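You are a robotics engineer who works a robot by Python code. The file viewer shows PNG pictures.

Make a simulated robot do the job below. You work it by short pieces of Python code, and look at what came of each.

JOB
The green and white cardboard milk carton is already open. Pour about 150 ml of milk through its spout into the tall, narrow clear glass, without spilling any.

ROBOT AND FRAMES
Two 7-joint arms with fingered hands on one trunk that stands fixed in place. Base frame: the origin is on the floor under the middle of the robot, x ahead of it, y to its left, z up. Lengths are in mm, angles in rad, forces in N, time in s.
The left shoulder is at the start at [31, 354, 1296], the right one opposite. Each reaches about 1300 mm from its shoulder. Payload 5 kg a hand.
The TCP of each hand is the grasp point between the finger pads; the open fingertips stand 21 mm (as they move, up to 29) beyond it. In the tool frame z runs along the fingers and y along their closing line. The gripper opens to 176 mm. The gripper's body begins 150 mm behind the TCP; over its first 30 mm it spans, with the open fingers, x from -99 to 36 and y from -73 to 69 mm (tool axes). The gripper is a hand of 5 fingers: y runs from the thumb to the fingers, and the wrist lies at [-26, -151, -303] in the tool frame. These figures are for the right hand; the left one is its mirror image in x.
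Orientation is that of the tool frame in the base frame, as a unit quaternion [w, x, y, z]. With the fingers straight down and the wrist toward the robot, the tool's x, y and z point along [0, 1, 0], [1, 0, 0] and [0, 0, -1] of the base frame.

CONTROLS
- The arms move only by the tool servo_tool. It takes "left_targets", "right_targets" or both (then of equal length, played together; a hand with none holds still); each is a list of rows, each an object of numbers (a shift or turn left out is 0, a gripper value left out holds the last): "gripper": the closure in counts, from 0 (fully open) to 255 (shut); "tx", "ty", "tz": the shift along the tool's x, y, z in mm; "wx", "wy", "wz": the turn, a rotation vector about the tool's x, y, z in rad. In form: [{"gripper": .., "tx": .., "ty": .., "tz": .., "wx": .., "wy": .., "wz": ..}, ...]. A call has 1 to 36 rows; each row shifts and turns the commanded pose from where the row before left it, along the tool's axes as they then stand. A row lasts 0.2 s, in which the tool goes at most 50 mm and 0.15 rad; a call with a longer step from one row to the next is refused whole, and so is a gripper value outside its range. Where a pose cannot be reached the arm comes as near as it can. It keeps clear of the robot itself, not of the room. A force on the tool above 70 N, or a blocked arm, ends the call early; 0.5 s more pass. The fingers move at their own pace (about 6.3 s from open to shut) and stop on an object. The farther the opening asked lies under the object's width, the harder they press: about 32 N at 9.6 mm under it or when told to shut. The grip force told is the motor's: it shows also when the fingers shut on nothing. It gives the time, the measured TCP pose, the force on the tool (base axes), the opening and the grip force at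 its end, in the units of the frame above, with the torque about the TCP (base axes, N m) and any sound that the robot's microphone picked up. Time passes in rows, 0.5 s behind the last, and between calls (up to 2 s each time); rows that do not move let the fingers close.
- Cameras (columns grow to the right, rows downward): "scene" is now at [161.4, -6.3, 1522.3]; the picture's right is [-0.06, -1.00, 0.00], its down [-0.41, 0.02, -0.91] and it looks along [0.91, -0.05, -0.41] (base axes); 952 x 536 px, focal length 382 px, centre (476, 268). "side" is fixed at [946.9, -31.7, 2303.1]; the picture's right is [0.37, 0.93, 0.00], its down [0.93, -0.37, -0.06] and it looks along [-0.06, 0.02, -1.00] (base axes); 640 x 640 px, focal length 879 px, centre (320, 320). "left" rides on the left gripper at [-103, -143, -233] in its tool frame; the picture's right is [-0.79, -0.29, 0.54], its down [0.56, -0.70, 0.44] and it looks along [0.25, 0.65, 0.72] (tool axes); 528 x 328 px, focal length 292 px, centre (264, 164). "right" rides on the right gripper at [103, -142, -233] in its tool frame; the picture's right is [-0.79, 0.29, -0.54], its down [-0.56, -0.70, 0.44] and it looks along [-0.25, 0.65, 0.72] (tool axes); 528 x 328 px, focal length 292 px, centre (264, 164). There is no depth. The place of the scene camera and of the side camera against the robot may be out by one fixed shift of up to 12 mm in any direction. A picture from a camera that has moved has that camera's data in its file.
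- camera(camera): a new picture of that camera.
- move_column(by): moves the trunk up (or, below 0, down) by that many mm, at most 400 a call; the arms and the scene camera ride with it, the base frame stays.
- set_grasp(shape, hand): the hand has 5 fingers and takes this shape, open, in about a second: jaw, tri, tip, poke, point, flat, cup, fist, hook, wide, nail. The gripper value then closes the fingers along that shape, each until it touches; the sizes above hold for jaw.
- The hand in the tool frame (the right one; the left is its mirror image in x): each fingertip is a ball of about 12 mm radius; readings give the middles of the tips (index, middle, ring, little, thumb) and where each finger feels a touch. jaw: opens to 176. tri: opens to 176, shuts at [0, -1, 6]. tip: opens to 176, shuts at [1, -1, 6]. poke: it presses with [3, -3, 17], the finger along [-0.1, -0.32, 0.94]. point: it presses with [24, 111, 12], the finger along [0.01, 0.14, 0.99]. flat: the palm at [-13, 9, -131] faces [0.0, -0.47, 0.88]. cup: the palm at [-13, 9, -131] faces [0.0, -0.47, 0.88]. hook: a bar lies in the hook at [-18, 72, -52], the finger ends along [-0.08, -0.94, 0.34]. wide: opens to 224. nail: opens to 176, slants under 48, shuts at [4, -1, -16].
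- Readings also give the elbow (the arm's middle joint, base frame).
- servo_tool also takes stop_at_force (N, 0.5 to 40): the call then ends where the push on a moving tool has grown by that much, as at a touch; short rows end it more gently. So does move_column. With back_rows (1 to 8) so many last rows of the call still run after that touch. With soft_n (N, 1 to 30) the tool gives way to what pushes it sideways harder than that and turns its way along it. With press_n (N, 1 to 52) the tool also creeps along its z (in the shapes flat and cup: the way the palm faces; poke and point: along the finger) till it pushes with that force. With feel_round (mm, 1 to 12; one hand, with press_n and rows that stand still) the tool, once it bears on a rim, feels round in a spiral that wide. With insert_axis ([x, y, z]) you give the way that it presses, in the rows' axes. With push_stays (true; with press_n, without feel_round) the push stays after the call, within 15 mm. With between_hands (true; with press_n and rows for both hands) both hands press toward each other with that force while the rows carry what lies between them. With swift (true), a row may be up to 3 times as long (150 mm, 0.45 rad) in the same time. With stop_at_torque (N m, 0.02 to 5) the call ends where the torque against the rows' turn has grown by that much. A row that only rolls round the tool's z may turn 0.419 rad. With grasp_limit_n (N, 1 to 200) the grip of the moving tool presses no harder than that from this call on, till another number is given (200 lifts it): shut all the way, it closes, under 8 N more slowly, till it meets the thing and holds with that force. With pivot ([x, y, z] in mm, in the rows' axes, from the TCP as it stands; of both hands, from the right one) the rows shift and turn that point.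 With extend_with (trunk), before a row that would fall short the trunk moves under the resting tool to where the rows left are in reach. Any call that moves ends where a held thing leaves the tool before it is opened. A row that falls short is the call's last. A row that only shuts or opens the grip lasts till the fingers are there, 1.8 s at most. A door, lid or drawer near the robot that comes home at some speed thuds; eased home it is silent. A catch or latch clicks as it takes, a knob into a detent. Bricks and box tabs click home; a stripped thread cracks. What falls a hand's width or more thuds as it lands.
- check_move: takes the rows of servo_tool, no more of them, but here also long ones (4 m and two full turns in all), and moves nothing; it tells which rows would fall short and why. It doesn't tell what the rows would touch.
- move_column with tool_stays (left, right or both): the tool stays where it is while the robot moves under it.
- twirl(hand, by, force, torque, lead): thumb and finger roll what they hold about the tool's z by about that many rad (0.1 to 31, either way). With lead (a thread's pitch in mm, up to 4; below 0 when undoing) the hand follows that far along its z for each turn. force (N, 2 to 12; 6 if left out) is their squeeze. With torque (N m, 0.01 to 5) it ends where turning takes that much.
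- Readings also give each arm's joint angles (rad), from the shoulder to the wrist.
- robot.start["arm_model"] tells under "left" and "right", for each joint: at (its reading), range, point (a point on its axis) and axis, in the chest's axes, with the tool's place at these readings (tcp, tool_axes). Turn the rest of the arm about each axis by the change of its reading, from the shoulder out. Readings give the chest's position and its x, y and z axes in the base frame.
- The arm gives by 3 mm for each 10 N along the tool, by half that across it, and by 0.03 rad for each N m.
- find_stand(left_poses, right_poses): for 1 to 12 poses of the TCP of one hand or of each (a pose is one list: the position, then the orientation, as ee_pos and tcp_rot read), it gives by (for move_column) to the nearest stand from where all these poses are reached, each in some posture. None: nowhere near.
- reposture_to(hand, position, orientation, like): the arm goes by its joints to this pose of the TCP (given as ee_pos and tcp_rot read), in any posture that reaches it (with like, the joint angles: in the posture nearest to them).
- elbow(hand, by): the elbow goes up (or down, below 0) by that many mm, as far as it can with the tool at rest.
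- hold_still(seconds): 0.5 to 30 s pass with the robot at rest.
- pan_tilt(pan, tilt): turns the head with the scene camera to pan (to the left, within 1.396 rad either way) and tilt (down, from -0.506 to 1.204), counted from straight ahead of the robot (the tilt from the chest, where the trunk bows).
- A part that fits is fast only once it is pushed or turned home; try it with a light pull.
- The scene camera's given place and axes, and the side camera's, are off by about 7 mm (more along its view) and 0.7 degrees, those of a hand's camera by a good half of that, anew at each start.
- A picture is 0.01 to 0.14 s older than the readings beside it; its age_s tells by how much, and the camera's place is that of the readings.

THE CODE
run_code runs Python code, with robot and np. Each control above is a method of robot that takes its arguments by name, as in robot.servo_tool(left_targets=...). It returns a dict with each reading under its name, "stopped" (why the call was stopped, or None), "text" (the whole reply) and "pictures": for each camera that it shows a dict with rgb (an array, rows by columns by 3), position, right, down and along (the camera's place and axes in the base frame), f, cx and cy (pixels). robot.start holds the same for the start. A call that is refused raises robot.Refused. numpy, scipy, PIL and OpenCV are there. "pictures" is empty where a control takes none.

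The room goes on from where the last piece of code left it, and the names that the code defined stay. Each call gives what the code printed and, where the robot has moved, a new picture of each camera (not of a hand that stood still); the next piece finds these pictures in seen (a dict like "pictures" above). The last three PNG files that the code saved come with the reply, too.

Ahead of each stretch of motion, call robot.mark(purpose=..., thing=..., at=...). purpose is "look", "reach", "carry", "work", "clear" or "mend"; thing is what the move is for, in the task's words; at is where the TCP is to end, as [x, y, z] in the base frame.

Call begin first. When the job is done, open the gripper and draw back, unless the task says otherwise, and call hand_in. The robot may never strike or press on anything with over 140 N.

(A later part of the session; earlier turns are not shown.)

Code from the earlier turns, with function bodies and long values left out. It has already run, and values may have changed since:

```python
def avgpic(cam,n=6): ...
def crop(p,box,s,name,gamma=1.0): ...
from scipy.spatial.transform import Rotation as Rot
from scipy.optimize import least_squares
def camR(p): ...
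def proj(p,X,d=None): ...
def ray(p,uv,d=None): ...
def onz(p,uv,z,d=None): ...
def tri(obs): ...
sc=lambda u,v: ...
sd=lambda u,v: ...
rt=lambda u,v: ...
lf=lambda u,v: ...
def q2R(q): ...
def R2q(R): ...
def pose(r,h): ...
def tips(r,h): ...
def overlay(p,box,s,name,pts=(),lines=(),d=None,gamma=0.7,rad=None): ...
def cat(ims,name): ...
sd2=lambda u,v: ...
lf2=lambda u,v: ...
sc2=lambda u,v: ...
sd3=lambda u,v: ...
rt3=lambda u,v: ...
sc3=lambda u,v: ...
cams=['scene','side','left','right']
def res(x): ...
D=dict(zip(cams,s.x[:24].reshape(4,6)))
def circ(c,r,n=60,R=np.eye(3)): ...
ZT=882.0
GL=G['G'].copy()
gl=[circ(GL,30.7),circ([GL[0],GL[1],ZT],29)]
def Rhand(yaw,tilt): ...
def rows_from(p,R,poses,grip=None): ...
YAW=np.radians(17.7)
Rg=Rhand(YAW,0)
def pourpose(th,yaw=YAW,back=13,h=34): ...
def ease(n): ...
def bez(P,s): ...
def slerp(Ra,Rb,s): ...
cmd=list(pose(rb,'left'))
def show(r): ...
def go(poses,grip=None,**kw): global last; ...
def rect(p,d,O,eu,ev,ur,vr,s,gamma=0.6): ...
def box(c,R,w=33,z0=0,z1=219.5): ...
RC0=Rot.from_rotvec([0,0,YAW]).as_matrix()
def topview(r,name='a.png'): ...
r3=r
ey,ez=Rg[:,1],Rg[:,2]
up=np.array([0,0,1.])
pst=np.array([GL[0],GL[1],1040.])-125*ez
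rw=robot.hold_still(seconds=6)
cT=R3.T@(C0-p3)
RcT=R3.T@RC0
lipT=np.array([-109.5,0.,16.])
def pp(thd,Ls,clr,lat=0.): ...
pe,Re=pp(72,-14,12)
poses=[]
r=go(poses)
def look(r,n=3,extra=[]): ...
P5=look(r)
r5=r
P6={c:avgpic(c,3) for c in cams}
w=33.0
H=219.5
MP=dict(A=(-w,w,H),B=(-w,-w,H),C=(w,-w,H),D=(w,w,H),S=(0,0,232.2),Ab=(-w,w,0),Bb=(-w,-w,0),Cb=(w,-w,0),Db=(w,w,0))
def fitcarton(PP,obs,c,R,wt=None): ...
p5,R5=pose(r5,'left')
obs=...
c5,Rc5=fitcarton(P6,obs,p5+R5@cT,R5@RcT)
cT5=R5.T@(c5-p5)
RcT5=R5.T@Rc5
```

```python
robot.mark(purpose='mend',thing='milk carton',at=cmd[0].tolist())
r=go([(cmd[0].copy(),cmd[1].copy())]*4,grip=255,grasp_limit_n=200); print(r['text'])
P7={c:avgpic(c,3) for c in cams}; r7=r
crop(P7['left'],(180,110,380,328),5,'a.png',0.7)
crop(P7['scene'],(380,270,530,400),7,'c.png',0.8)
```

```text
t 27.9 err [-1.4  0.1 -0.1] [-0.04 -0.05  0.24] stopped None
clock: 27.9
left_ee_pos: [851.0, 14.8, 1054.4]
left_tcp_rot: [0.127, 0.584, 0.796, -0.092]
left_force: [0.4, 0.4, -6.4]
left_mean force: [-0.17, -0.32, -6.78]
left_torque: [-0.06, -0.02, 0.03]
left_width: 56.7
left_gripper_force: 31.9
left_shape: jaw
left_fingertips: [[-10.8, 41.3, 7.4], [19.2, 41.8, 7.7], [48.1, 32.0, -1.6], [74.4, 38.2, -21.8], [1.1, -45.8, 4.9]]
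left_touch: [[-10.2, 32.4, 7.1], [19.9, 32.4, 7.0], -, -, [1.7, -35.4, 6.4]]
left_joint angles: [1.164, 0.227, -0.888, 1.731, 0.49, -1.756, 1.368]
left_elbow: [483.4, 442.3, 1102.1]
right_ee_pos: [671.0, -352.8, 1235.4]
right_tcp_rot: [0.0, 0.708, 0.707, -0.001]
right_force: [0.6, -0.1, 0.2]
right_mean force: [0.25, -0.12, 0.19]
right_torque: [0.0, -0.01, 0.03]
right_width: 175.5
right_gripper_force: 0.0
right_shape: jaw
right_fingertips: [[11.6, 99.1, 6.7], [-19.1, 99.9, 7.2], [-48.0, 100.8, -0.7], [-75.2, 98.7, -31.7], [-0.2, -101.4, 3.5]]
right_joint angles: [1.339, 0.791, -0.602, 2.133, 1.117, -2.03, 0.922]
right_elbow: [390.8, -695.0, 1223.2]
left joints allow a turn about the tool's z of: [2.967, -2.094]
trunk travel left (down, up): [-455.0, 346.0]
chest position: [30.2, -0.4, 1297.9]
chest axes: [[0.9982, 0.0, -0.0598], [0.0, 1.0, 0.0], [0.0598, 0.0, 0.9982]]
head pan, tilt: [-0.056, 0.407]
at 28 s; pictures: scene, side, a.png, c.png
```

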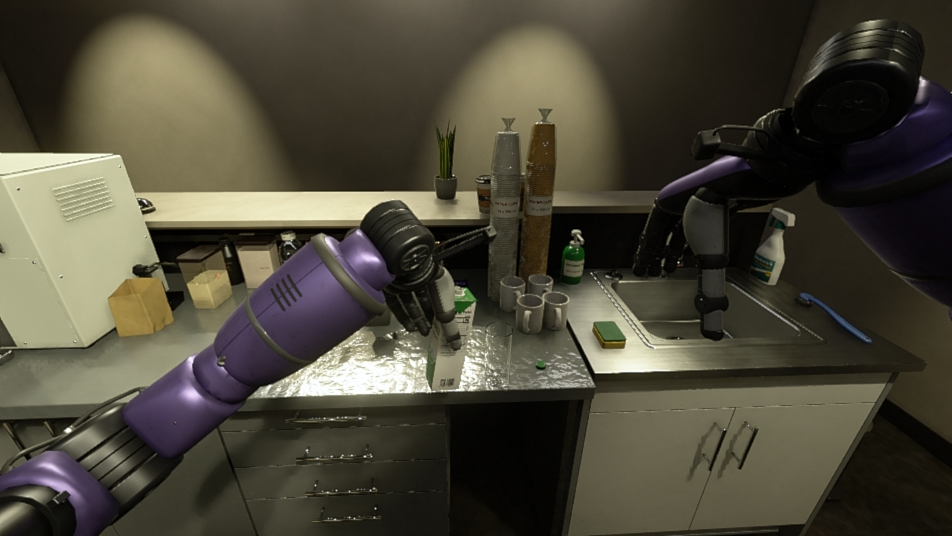

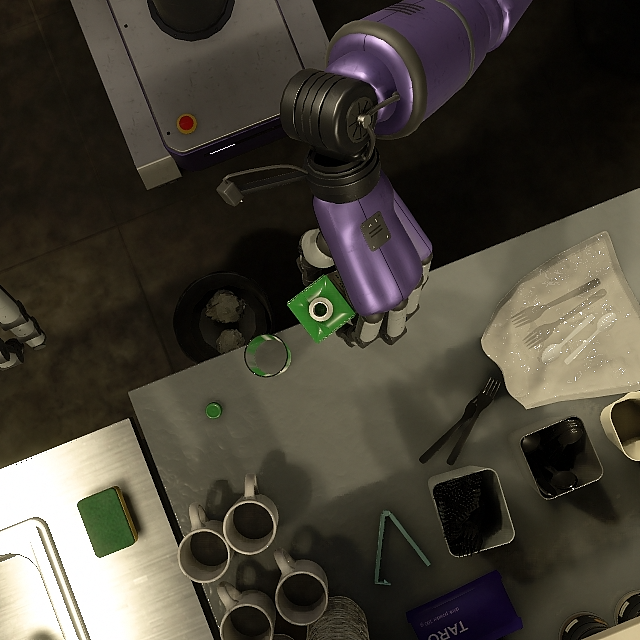

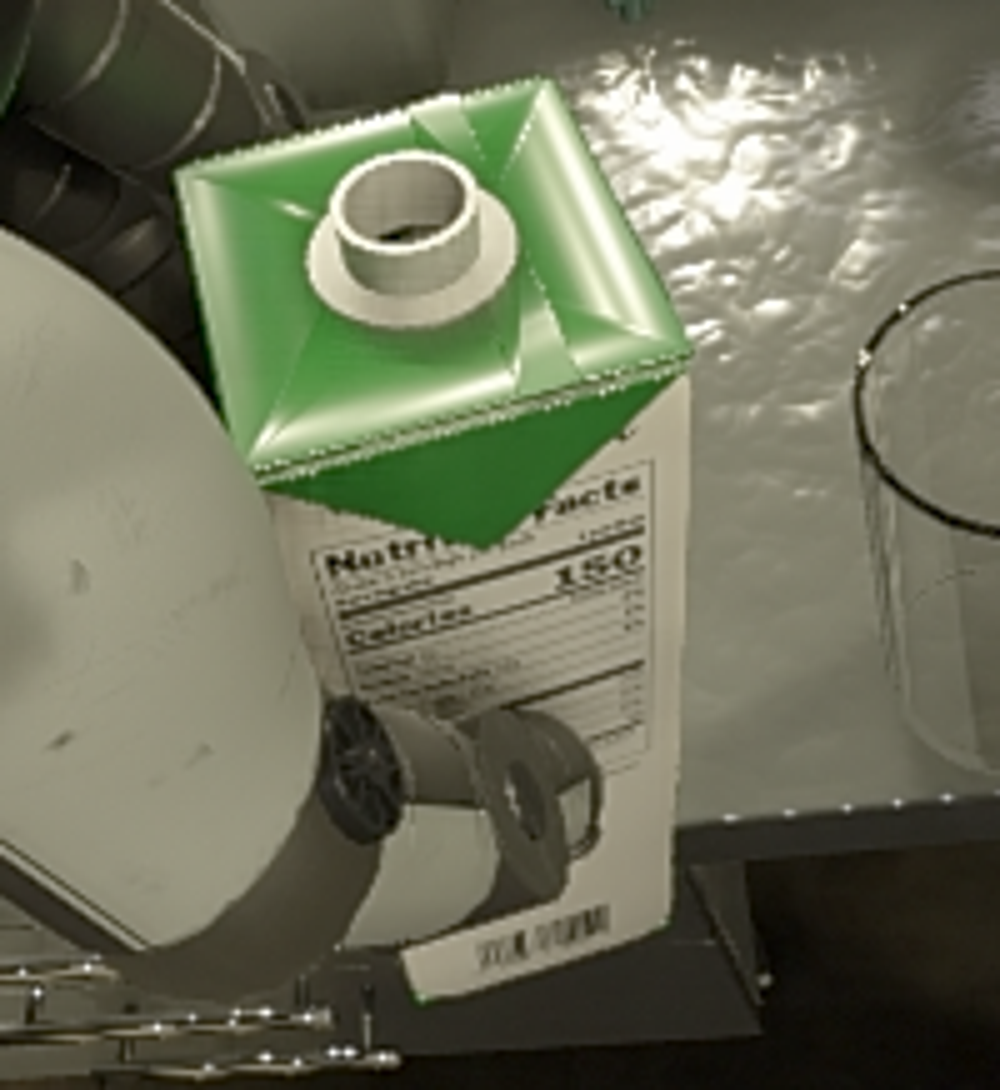

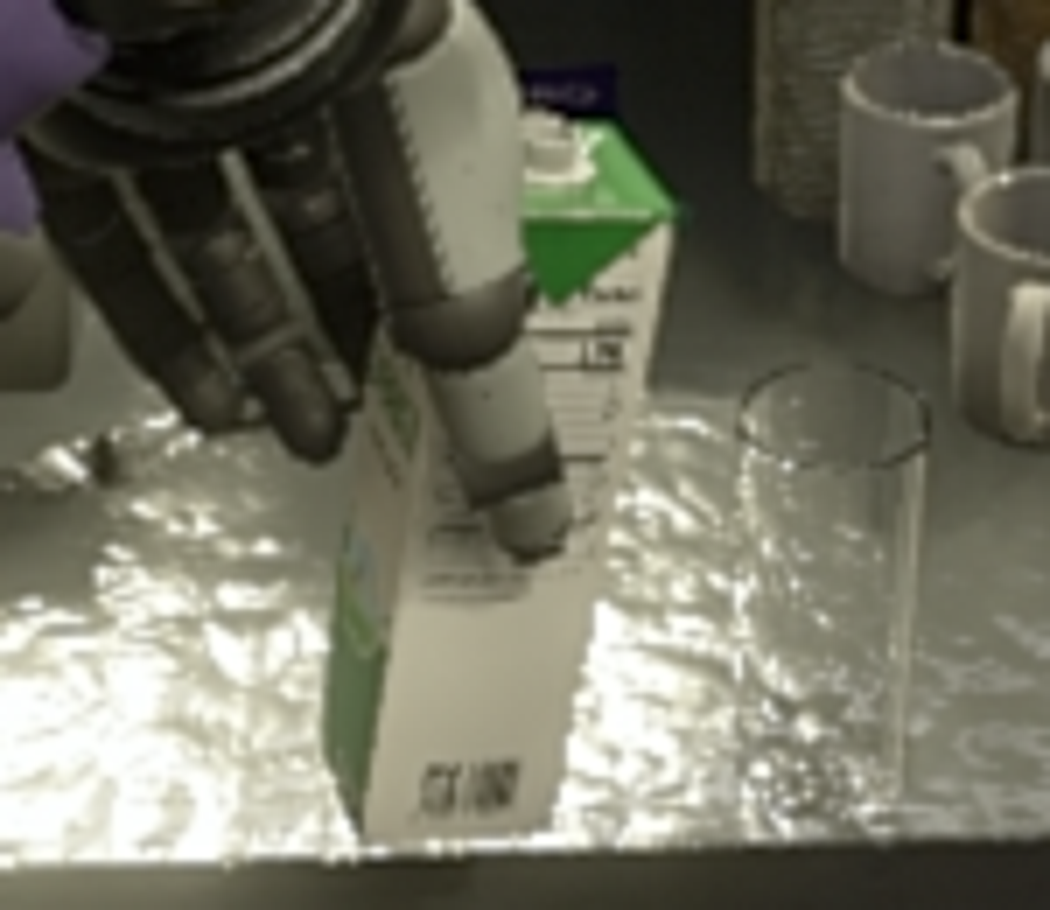

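```python
p7,R7=pose(r7,'left')
obs=dict(left=(180,110,5,dict(D=(172,170),A=(252,480),B=(697,352),C=(551,76),S=(404,201),Ab=(420,1003),Bb=(672,925))),
scene=(380,270,7,dict(B=(682,210),C=(612,118),Ab=(365,838),Bb=(550,828))),
side=(0,0,1,dict(S=(320,310),B=(286,305),C=(317,343))))
c7,Rc7=fitcarton(P7,obs,c5,Rc5)
print('tilt',np.degrees(np.arccos(Rc7[2,2])),Rc7.round(3),c7)
cT7=R7.T@(c7-p7);RcT7=R7.T@Rc7
print('in-hand rot',np.degrees(Rot.from_matrix(RcT7@RcT.T).as_rotvec()))
print('tips in carton frame now',np.round((np.array(r7['left_fingertips'])-cT7)@RcT7,1))
L=box(c7,Rc7)
cat([overlay(P7['left'],(200,110,340,328),4,'t.jpg',lines=L,d=D['left']),overlay(P7['scene'],(410,270,500,400),6,'t.jpg',lines=L,d=D['scene']),overlay(P7['right'],(0,0,110,130),6,'t.jpg',lines=L,d=D['right'])],'a.png')
# set-down pose
Cs=np.array([922.,38.,ZT]); Rsd=RC0@RcT7.T; psd=Cs-Rsd@cT7
print(psd,np.degrees(Rot.from_matrix(Rg.T@Rsd).as_rotvec()))
pg2=np.array([Cs[0],Cs[1],ZT+114])
def RS(thd,yaw=YAW): return Rhand(yaw,0)@Rot.from_rotvec([0,0,-np.radians(thd)]).as_matrix()
print(RS(90).round(2))
def ps(thd,Ls,clr,lat=0.,yaw=YAW,lip=np.array([-117.,7.5,0])):
    th=np.radians(thd); R=RS(thd,yaw); d=Rhand(yaw,0)[:,1]; e=Rhand(yaw,0)[:,2]
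    Lh=(clr+24.5+max(0,np.cos(th))*(31.7+Ls))/np.sin(th)
    return GL+Ls*d+lat*e+Lh*up-R@lip,R
for yaw in [YAW,0,-0.3]:
    poses=[(psd,Rsd),(pg2,Rg),(pg2+[-60,-10,50],Rg),ps(50,-30,30,yaw=yaw),ps(72,-14,12,yaw=yaw),ps(85,-12,7,yaw=yaw),ps(100,-12,7,yaw=yaw)]
    print(yaw,[np.round(p[0]) for p in poses],robot.check_move(left_targets=rows_from(*cmd,poses))['text'])
```

```text
res [ 1.2  0.2 -0.2 -0.8  1.5 -1.2  0.2 -0.6  1.2 -1.9  0.2 -0.3  0.5 -1.5
 -1.7  1.3 -1.9  1.7 -2.   2.9  0.2  2.   0.6 -2.7  1.  -2.5  1.2 -1.5]
tilt 11.318144479813588 [[ 0.956 -0.276  0.097]
 [ 0.289  0.942 -0.17 ]
 [-0.045  0.191  0.981]] [840.53008002  33.08102427 923.77548254]
in-hand rot [  2.05530272 -60.83352616  -1.03738139]
tips in carton frame now [[ 40.4  -7.4 132.8]
 [ 41.1  18.7 118. ]
 [ 31.   48.3 111.6]
 [ 36.3  81.2 116.7]
 [-46.6   2.5 125.4]]
[ 919.46079196   42.28256371 1014.21872676] [-2.35735162 60.89453584  1.65033424]
[[-0.95  0.    0.3 ]
 [-0.3   0.   -0.95]
 [-0.   -1.    0.  ]]
0.3089232776029963 [array([ 919.,   42., 1014.]), array([922.,  38., 996.]), array([ 862.,   28., 1046.]), array([ 771., -140., 1032.]), array([ 768., -141., 1044.]), array([ 767., -142., 1060.]), array([ 770., -141., 1089.])] every row is in reach
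left fingertips at the last pose, as now bent (base frame): [[774.0, -146.0, 1047.0], [746.0, -156.0, 1051.0], [718.0, -156.0, 1066.0], [686.0, -145.0, 1065.0], [777.0, -143.0, 1135.0]]
0 [array([ 919.,   42., 1014.]), array([922.,  38., 996.]), array([ 862.,   28., 1046.]), array([ 765., -103., 1032.]), array([ 762., -103., 1044.]), array([ 761., -103., 1060.]), array([ 764., -103., 1089.])] every row is in reach
left fingertips at the last pose, as now bent (base frame): [[766.0, -109.0, 1047.0], [736.0, -110.0, 1051.0], [710.0, -101.0, 1066.0], [683.0, -81.0, 1065.0], [769.0, -107.0, 1135.0]]
-0.3 [array([ 919.,   42., 1014.]), array([922.,  38., 996.]), array([ 862.,   28., 1046.]), array([ 771.,  -66., 1032.]), array([ 768.,  -65., 1044.]), array([ 766.,  -64., 1060.]), array([ 770.,  -65., 1089.])] every row is in reach
left fingertips at the last pose, as now bent (base frame): [[770.0, -73.0, 1047.0], [741.0, -65.0, 1051.0], [718.0, -48.0, 1066.0], [698.0, -21.0, 1065.0], [773.0, -72.0, 1135.0]]
at 28 s; pictures: scene, side, a.png
```

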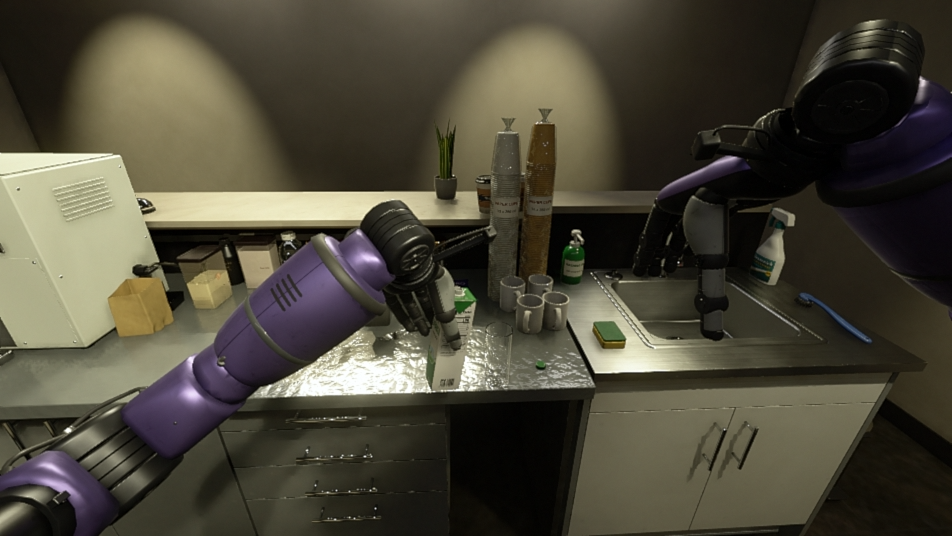

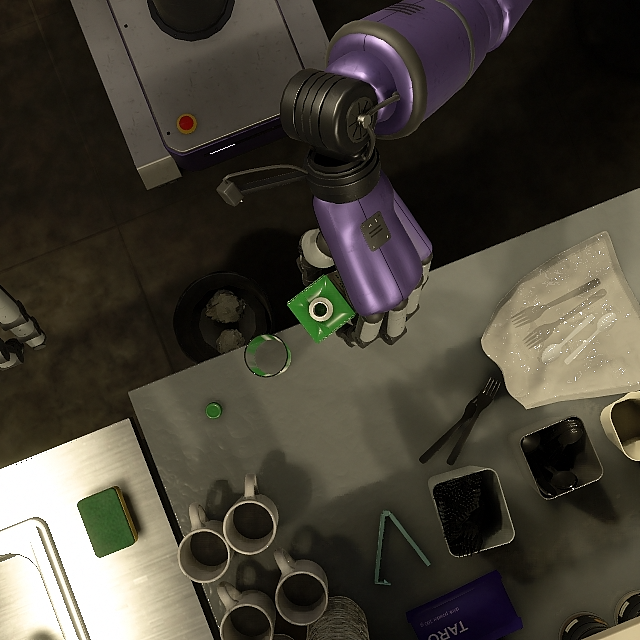

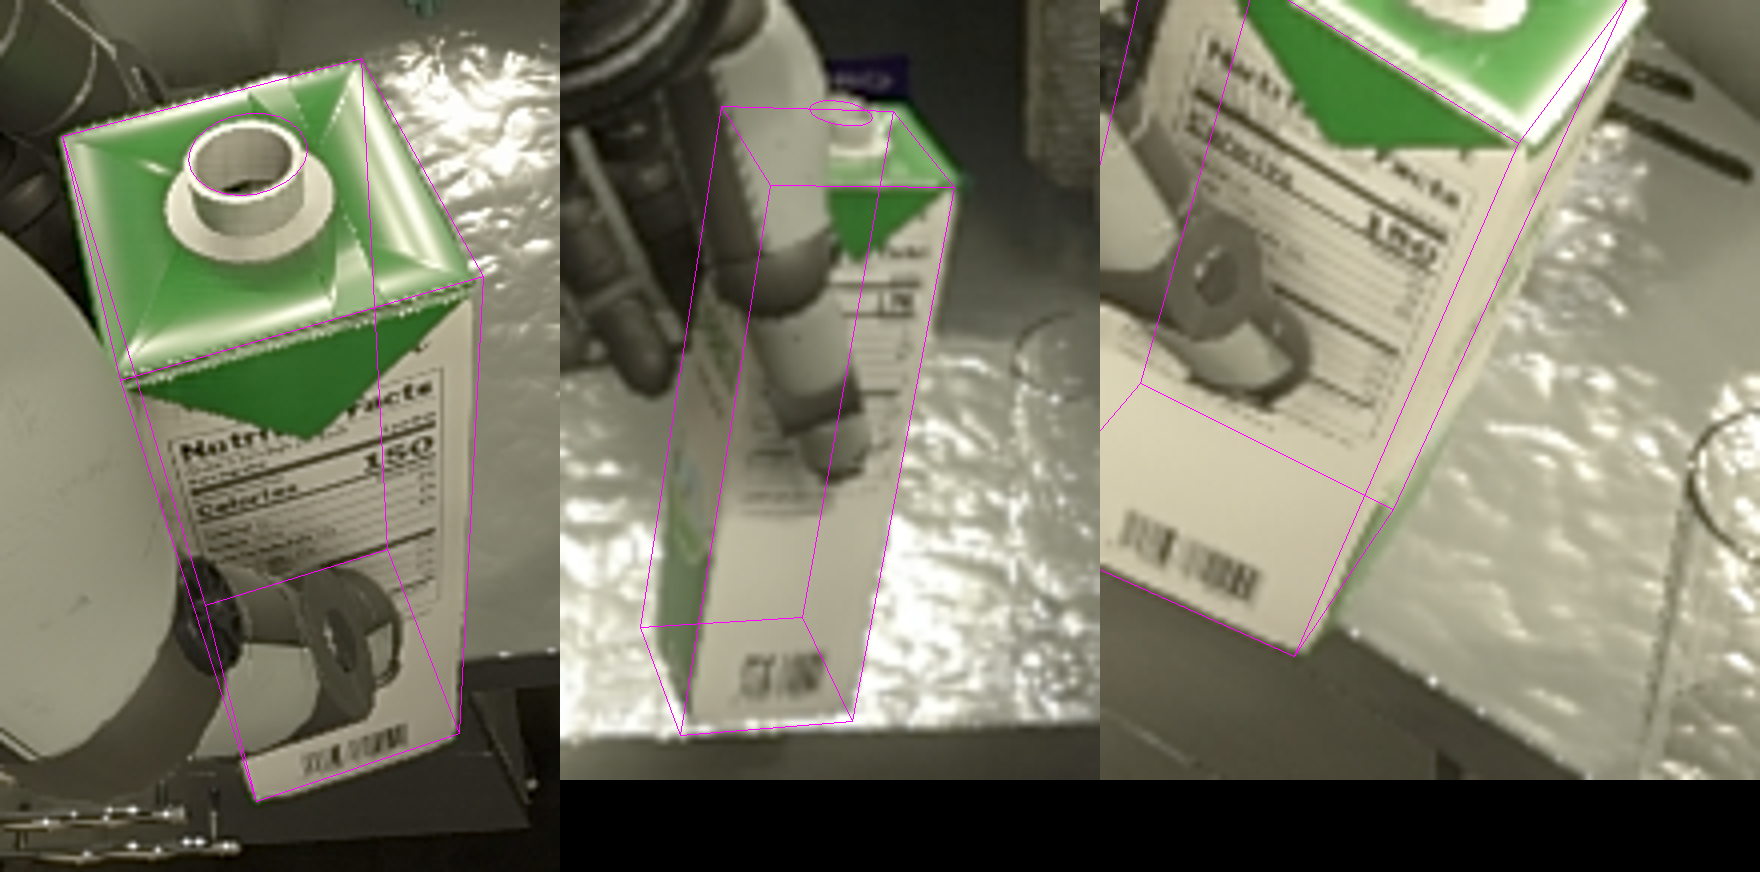

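```python
Rsd=Rg@Rot.from_rotvec(np.radians([-1.2,60.9,1.2])).as_matrix(); psd=Cs-Rsd@cT7
robot.mark(purpose='mend',thing='milk carton',at=psd.tolist())
pa,Ra=cmd[0].copy(),cmd[1].copy()
r=go([(bez([pa,psd+35*up,psd+6*up],s),slerp(Ra,Rsd,s)) for s in ease(9)]); show(r)
pa=cmd[0].copy()
r=go([(pa-1.5*(i+1)*up,Rsd) for i in range(9)],stop_at_force=4.5); print(r['text'])
P8={c:avgpic(c,3) for c in cams}; r8=r
L=box(Cs,RC0)
cat([overlay(P8['left'],(200,110,340,328),4,'t.jpg',lines=L,d=D['left']),overlay(P8['scene'],(410,270,500,400),6,'t.jpg',lines=L,d=D['scene']),overlay(P8['right'],(0,0,110,130),6,'t.jpg',lines=L,d=D['right'])],'a.png')
```

```text
t 30.0 err [-3.3 -0.   0.5] [ 0.07  0.08 -0.14] stopped None
{'stopped': None, 'clock': 30.0, 'left_ee_pos': [918.3, 42.9, 1020.7], 'left_tcp_rot': [0.21, 0.57, 0.782, -0.137], 'left_force': [-0.3, 0.1, -8.0], 'left_torque': [-0.01, -0.07, 0.0], 'left_width': 56.9, 'left_gripper_force': 32.0, 'left_fingertips': [[-10.2, 40.8, 7.2], [20.1, 41.6, 6.6], [48.1, 34.7, -0.5], [74.4, 38.2, -21.8], [-1.3, -45.5, 4.9]], 'left_touch': [[-10.5, 31.9, 6.9], [19.7, 31.8, 7.4], None, None, [-0.6, -35.3, 6.1]], 'left_joint angles': [1.052, 0.304, -0.812, 1.677, 0.466, -1.461, 1.358], 'left_elbow': [452.7, 478.1, 1058.3], "left joints allow a turn about the tool's z of": [2.618, -1.92], 'chest position': [30.4, -0.4, 1297.6]}
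t 31.8 err [-1.9  1.3  9.6] [ 0.12  0.2  -0.22] stopped stopped in row 6 (left hand): the force on the tool changed by as much as was asked; the commanded pose now lies on the row's line, as far along as the tool got
clock: 31.8
left_ee_pos: [919.7, 44.2, 1016.3]
left_tcp_rot: [0.209, 0.57, 0.783, -0.137]
left_force: [-0.2, -0.8, -4.3]
left_torque: [0.04, 0.02, -0.01]
left_width: 56.9
left_gripper_force: 31.7
left_shape: jaw
left_fingertips: [[-10.2, 40.8, 7.2], [20.1, 41.6, 6.6], [48.5, 33.4, -1.4], [74.4, 38.2, -21.8], [0.6, -44.8, 4.4]]
left_touch: [[-10.4, 31.5, 6.6], [20.3, 32.1, 7.0], -, -, [0.8, -35.5, 5.3]]
left_joint angles: [1.045, 0.304, -0.812, 1.676, 0.463, -1.456, 1.356]
left_elbow: [450.3, 479.8, 1057.9]
right_ee_pos: [670.8, -353.1, 1235.1]
right_tcp_rot: [0.0, 0.708, 0.707, -0.001]
right_force: [0.0, 0.0, -0.3]
right_torque: [0.02, -0.01, -0.03]
right_width: 175.5
right_gripper_force: 0.0
right_shape: jaw
right_fingertips: [[11.6, 99.1, 6.7], [-19.1, 99.9, 7.2], [-48.0, 100.8, -0.7], [-75.2, 98.7, -31.7], [-0.2, -101.4, 3.5]]
right_joint angles: [1.339, 0.792, -0.602, 2.133, 1.117, -2.03, 0.922]
right_elbow: [390.7, -694.9, 1224.9]
left joints allow a turn about the tool's z of: [2.618, -1.92]
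trunk travel left (down, up): [-455.0, 346.0]
chest position: [30.2, -0.6, 1297.6]
chest axes: [[0.9982, 0.0, -0.0599], [0.0, 1.0, 0.0001], [0.0599, -0.0001, 0.9982]]
head pan, tilt: [-0.056, 0.407]
stopped in row 6 (left hand): the force on the tool changed by as much as was asked; the commanded pose now lies on the row's line, as far along as the tool got
at 32 s; pictures: scene, left, side, a.png
```

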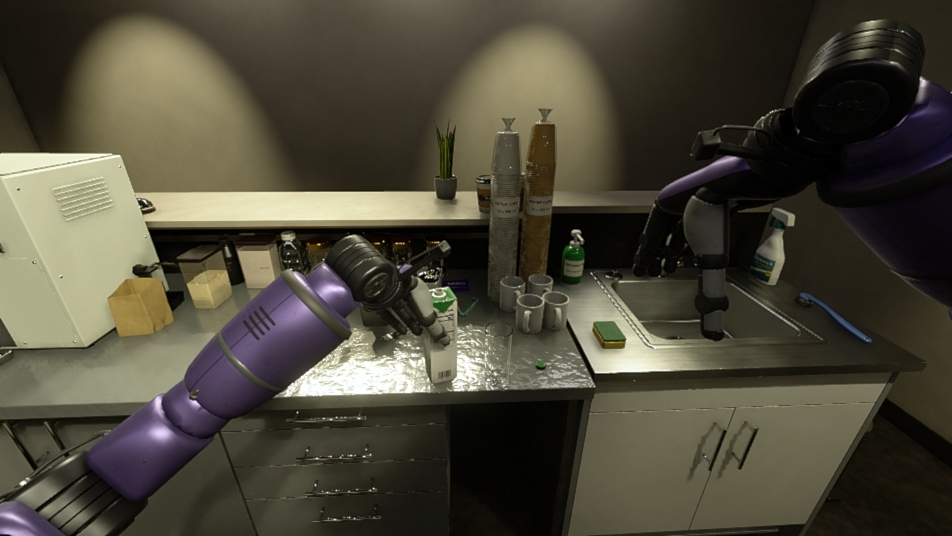

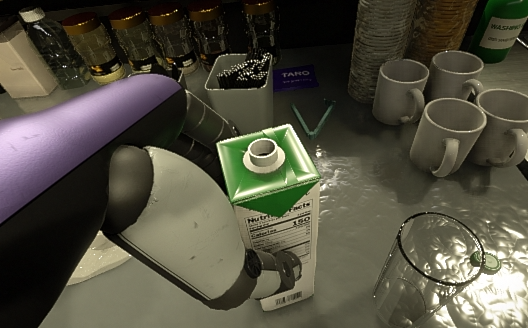

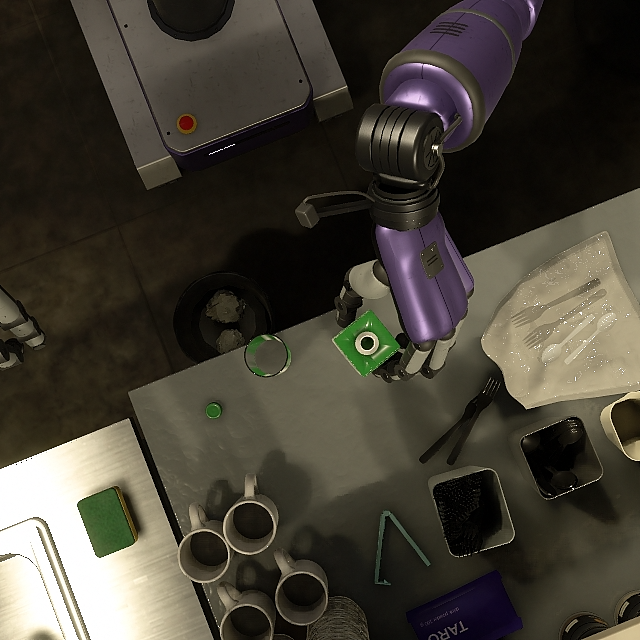

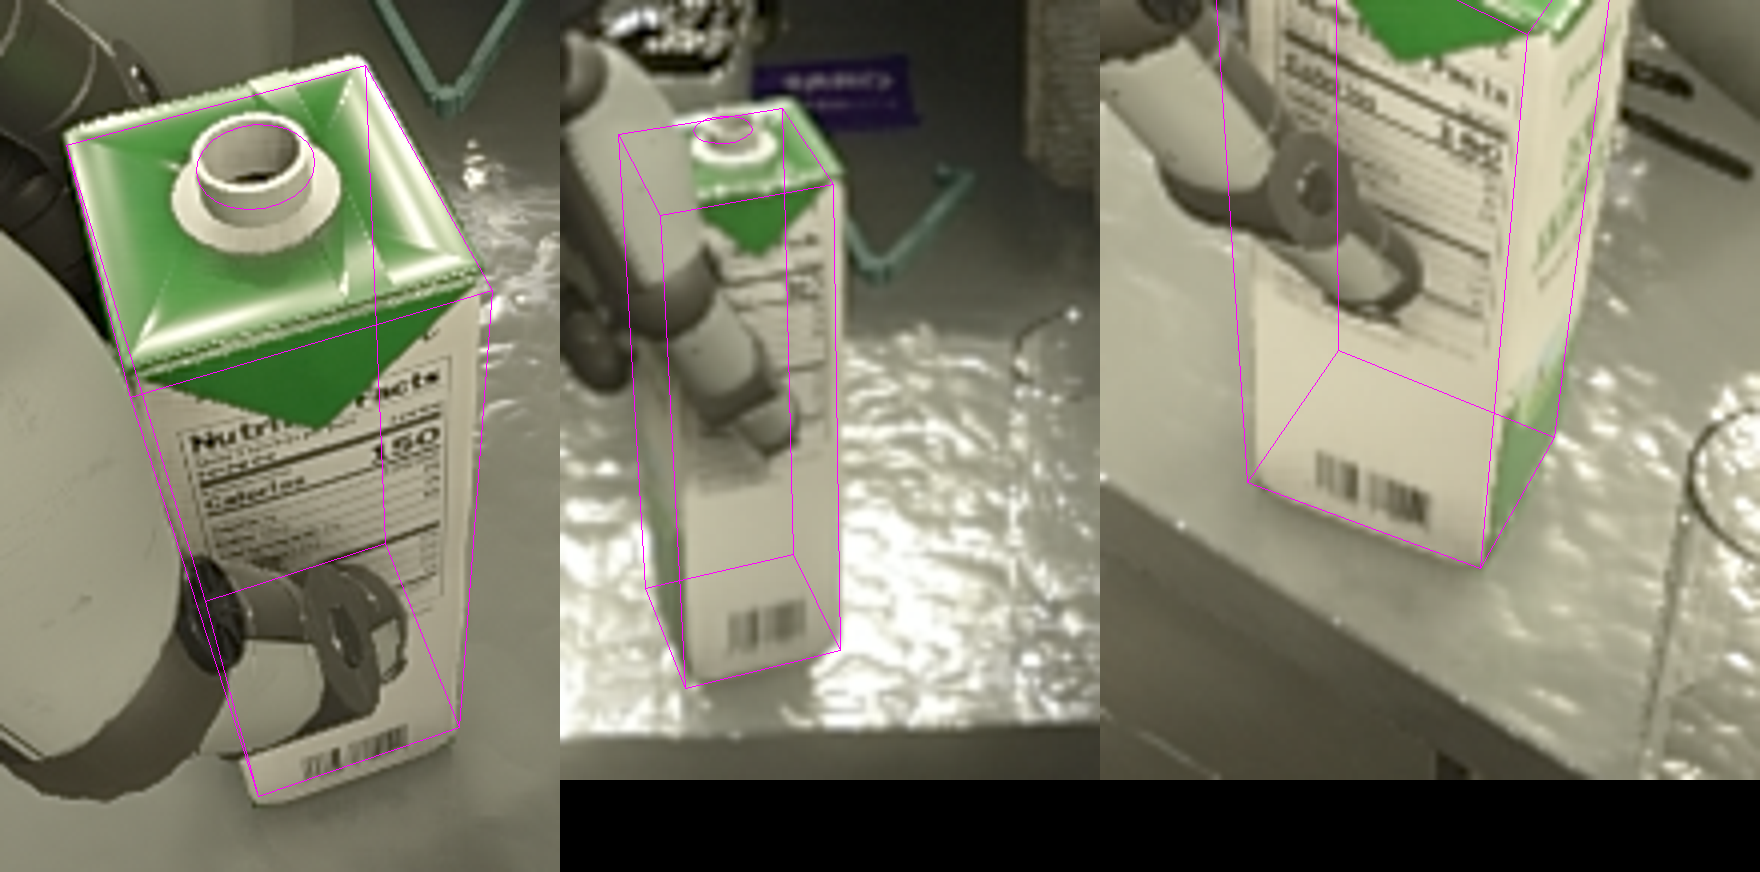

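```python
cmd[0]=np.array([psd[0],psd[1],r8['left_ee_pos'][2]])
pg2=np.array([Cs[0],Cs[1],ZT+114])+3*ey
robot.mark(purpose='mend',thing='milk carton',at=pg2.tolist())
pa,Ra=cmd[0]-1.2*up,cmd[1].copy()
poses=[(pa,Ra),(pa,Ra)]+[(pa+(pg2-pa)*np.array([s,s,s*s]),slerp(Ra,Rg,s)) for s in ease(13)]
r=go(poses,grip=[None,125]+[None]*13); print(r['text'])
P9={c:avgpic(c,3) for c in cams}; r9=r
topview(r)
cat([overlay(P9['left'],(140,110,400,328),3,'t.jpg',lines=L,d=D['left']),overlay(P9['scene'],(350,270,480,410),5,'t.jpg',lines=L,d=D['scene'])],'b.png')
```

```text
t 36.0 err [-0.9  1.6 -2.5] [-0.08 -0.44  0.22] stopped None
clock: 36.0
left_ee_pos: [924.0, 40.5, 993.5]
left_tcp_rot: [0.574, 0.416, 0.568, -0.417]
left_force: [0.5, 0.7, -0.5]
left_torque: [-0.05, 0.0, 0.06]
left_width: 89.9
left_gripper_force: 0.0
left_shape: jaw
left_fingertips: [[-9.5, 56.8, 7.2], [19.5, 57.0, 6.9], [48.1, 57.7, 0.9], [74.6, 61.0, -20.8], [-0.6, -58.9, 4.0]]
left_joint angles: [0.534, 0.36, -0.578, 1.602, 0.754, -0.237, 1.379]
left_elbow: [281.7, 510.1, 891.6]
right_ee_pos: [670.6, -354.1, 1234.5]
right_tcp_rot: [0.0, 0.708, 0.707, -0.001]
right_force: [-0.4, 0.1, -0.4]
right_torque: [0.01, -0.01, -0.02]
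right_width: 175.5
right_gripper_force: 0.1
right_shape: jaw
right_fingertips: [[11.6, 99.1, 6.7], [-19.1, 99.9, 7.2], [-48.0, 100.8, -0.7], [-75.2, 98.7, -31.7], [-0.2, -101.4, 3.5]]
right_joint angles: [1.337, 0.792, -0.602, 2.133, 1.117, -2.028, 0.922]
right_elbow: [390.7, -694.9, 1224.9]
left joints allow a turn about the tool's z of: [1.745, -2.793]
trunk travel left (down, up): [-455.0, 346.0]
chest position: [29.7, -0.5, 1297.6]
chest axes: [[0.9982, 0.0, -0.0595], [0.0, 1.0, 0.0], [0.0595, 0.0, 0.9982]]
head pan, tilt: [-0.056, 0.407]
at 36 s; pictures: scene, left, side, a.png, b.png
```

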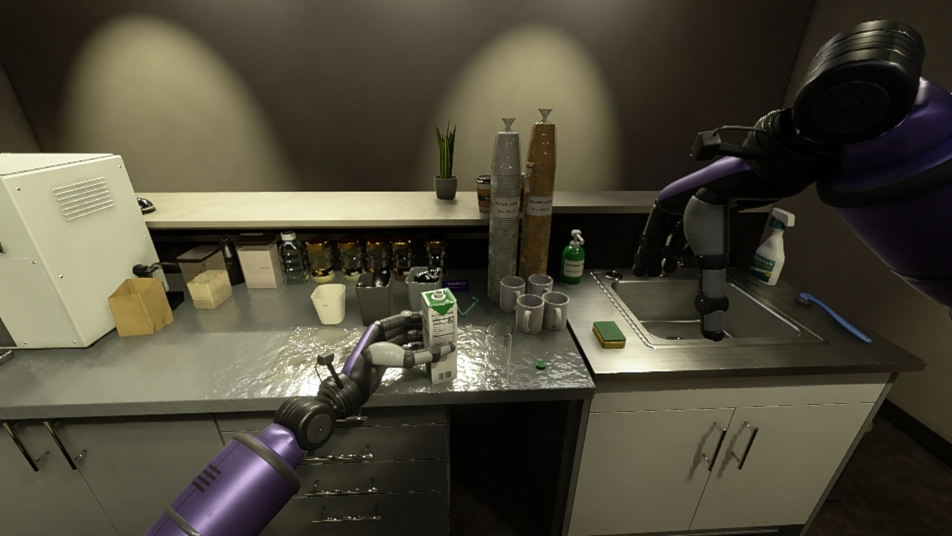

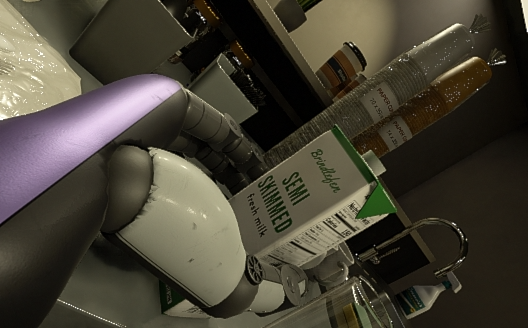

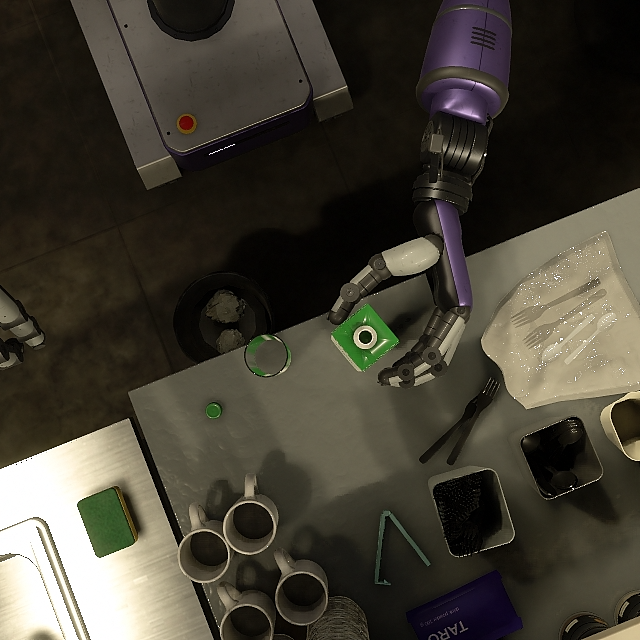

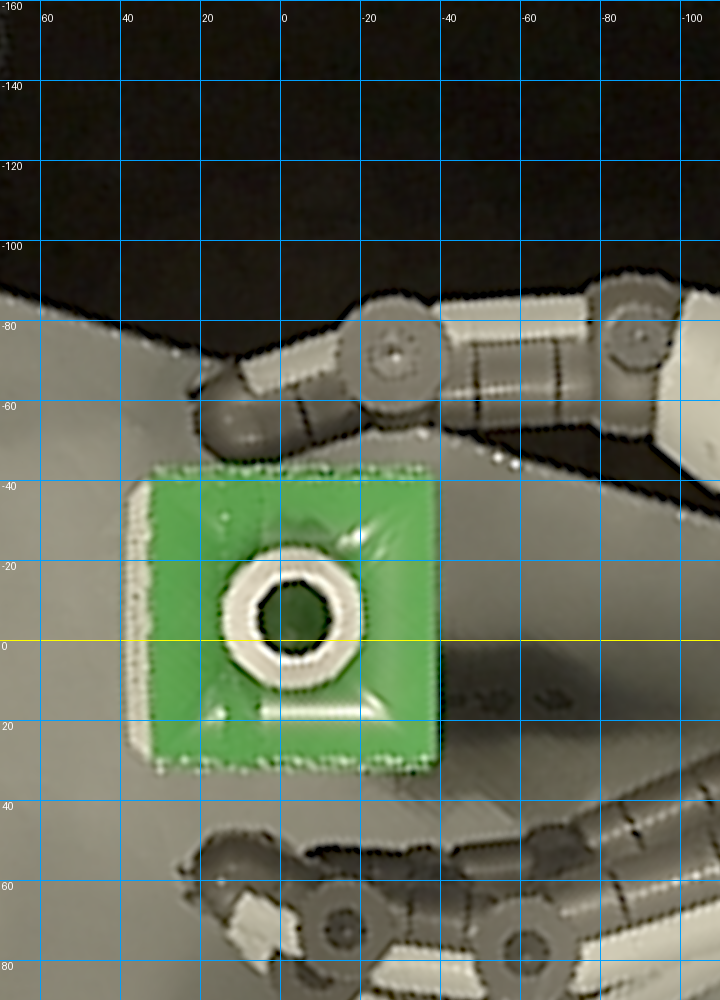

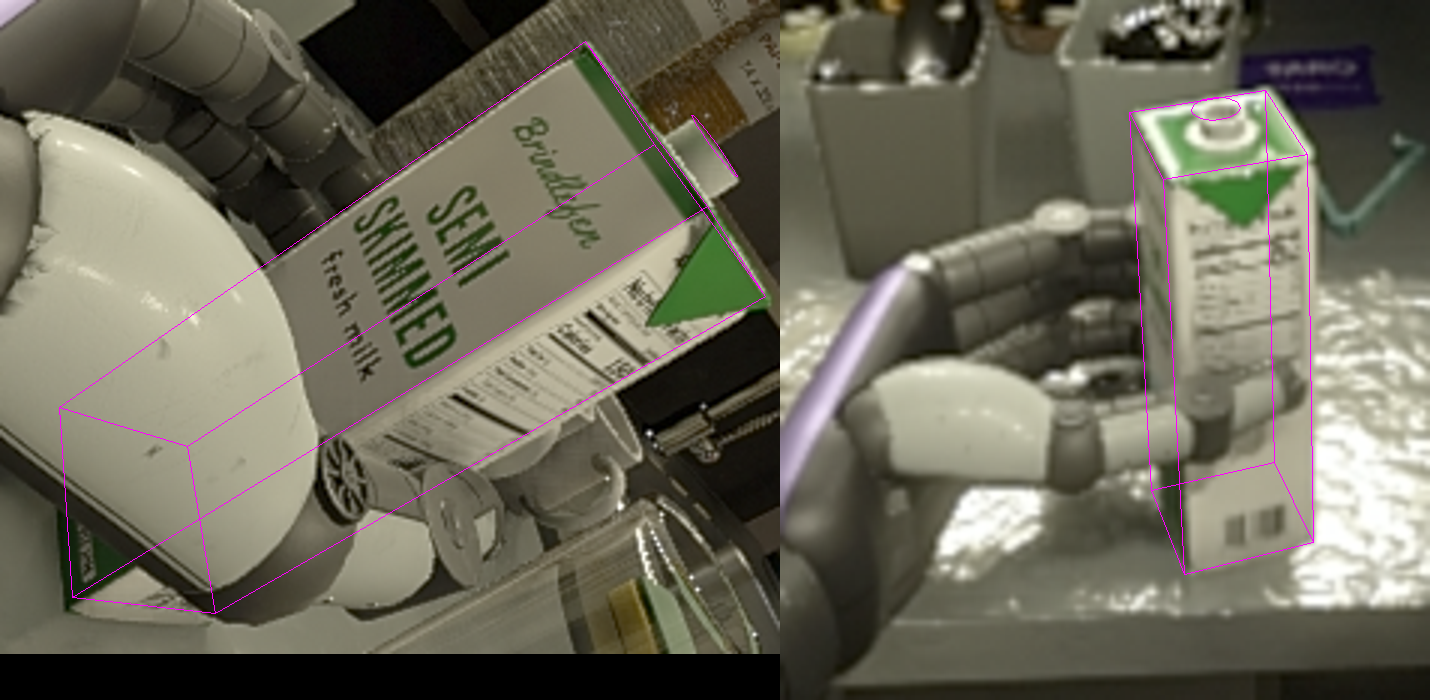

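```python
pa=cmd[0].copy(); pg2=pa-6*ey+2*ez
r=go([(pa+(pg2-pa)*s,Rg) for s in (0.5,1,1,1,1)],grip=255); print(r['text'])
P10={c:avgpic(c,3) for c in cams}; r10=r
topview(r)
crop(P10['left'],(140,110,400,328),5,'b.png',0.6)
```

```text
t 37.6 err [-0.6  1.1 -1.5] [-0.25 -0.13  0.1 ] stopped None
clock: 37.6
left_ee_pos: [919.2, 36.3, 994.5]
left_tcp_rot: [0.573, 0.416, 0.571, -0.416]
left_force: [-0.7, -0.9, -0.3]
left_mean force: [0.63, 0.2, 0.35]
left_torque: [0.09, -0.15, 0.05]
left_width: 63.9
left_gripper_force: 32.0
left_shape: jaw
left_fingertips: [[-10.9, 41.4, 6.4], [19.2, 43.4, 6.2], [48.5, 41.8, 1.2], [75.0, 42.4, -20.9], [-0.2, -47.1, 4.7]]
left_touch: [[-11.1, 32.1, 6.1], [19.5, 32.0, 6.4], [48.0, 32.2, 1.6], -, [-0.3, -35.8, 4.4]]
left_joint angles: [0.517, 0.342, -0.559, 1.62, 0.728, -0.26, 1.379]
left_elbow: [276.0, 505.7, 885.3]
right_ee_pos: [670.7, -354.1, 1234.5]
right_tcp_rot: [0.0, 0.708, 0.707, -0.001]
right_force: [0.0, 0.0, -0.1]
right_mean force: [-0.07, 0.35, 0.03]
right_torque: [0.01, -0.01, -0.02]
right_width: 175.5
right_gripper_force: 0.1
right_shape: jaw
right_fingertips: [[11.6, 99.1, 6.7], [-19.1, 99.9, 7.2], [-48.0, 100.8, -0.7], [-75.2, 98.7, -31.7], [-0.2, -101.4, 3.5]]
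right_joint angles: [1.337, 0.792, -0.602, 2.135, 1.117, -2.028, 0.922]
right_elbow: [390.7, -694.9, 1224.9]
left joints allow a turn about the tool's z of: [1.745, -2.967]
trunk travel left (down, up): [-455.0, 346.0]
chest position: [29.8, -0.5, 1297.6]
chest axes: [[0.9982, 0.0, -0.0595], [0.0, 1.0, 0.0001], [0.0595, -0.0001, 0.9982]]
head pan, tilt: [-0.056, 0.407]
at 38 s; pictures: scene, left, side, a.png, b.png
```

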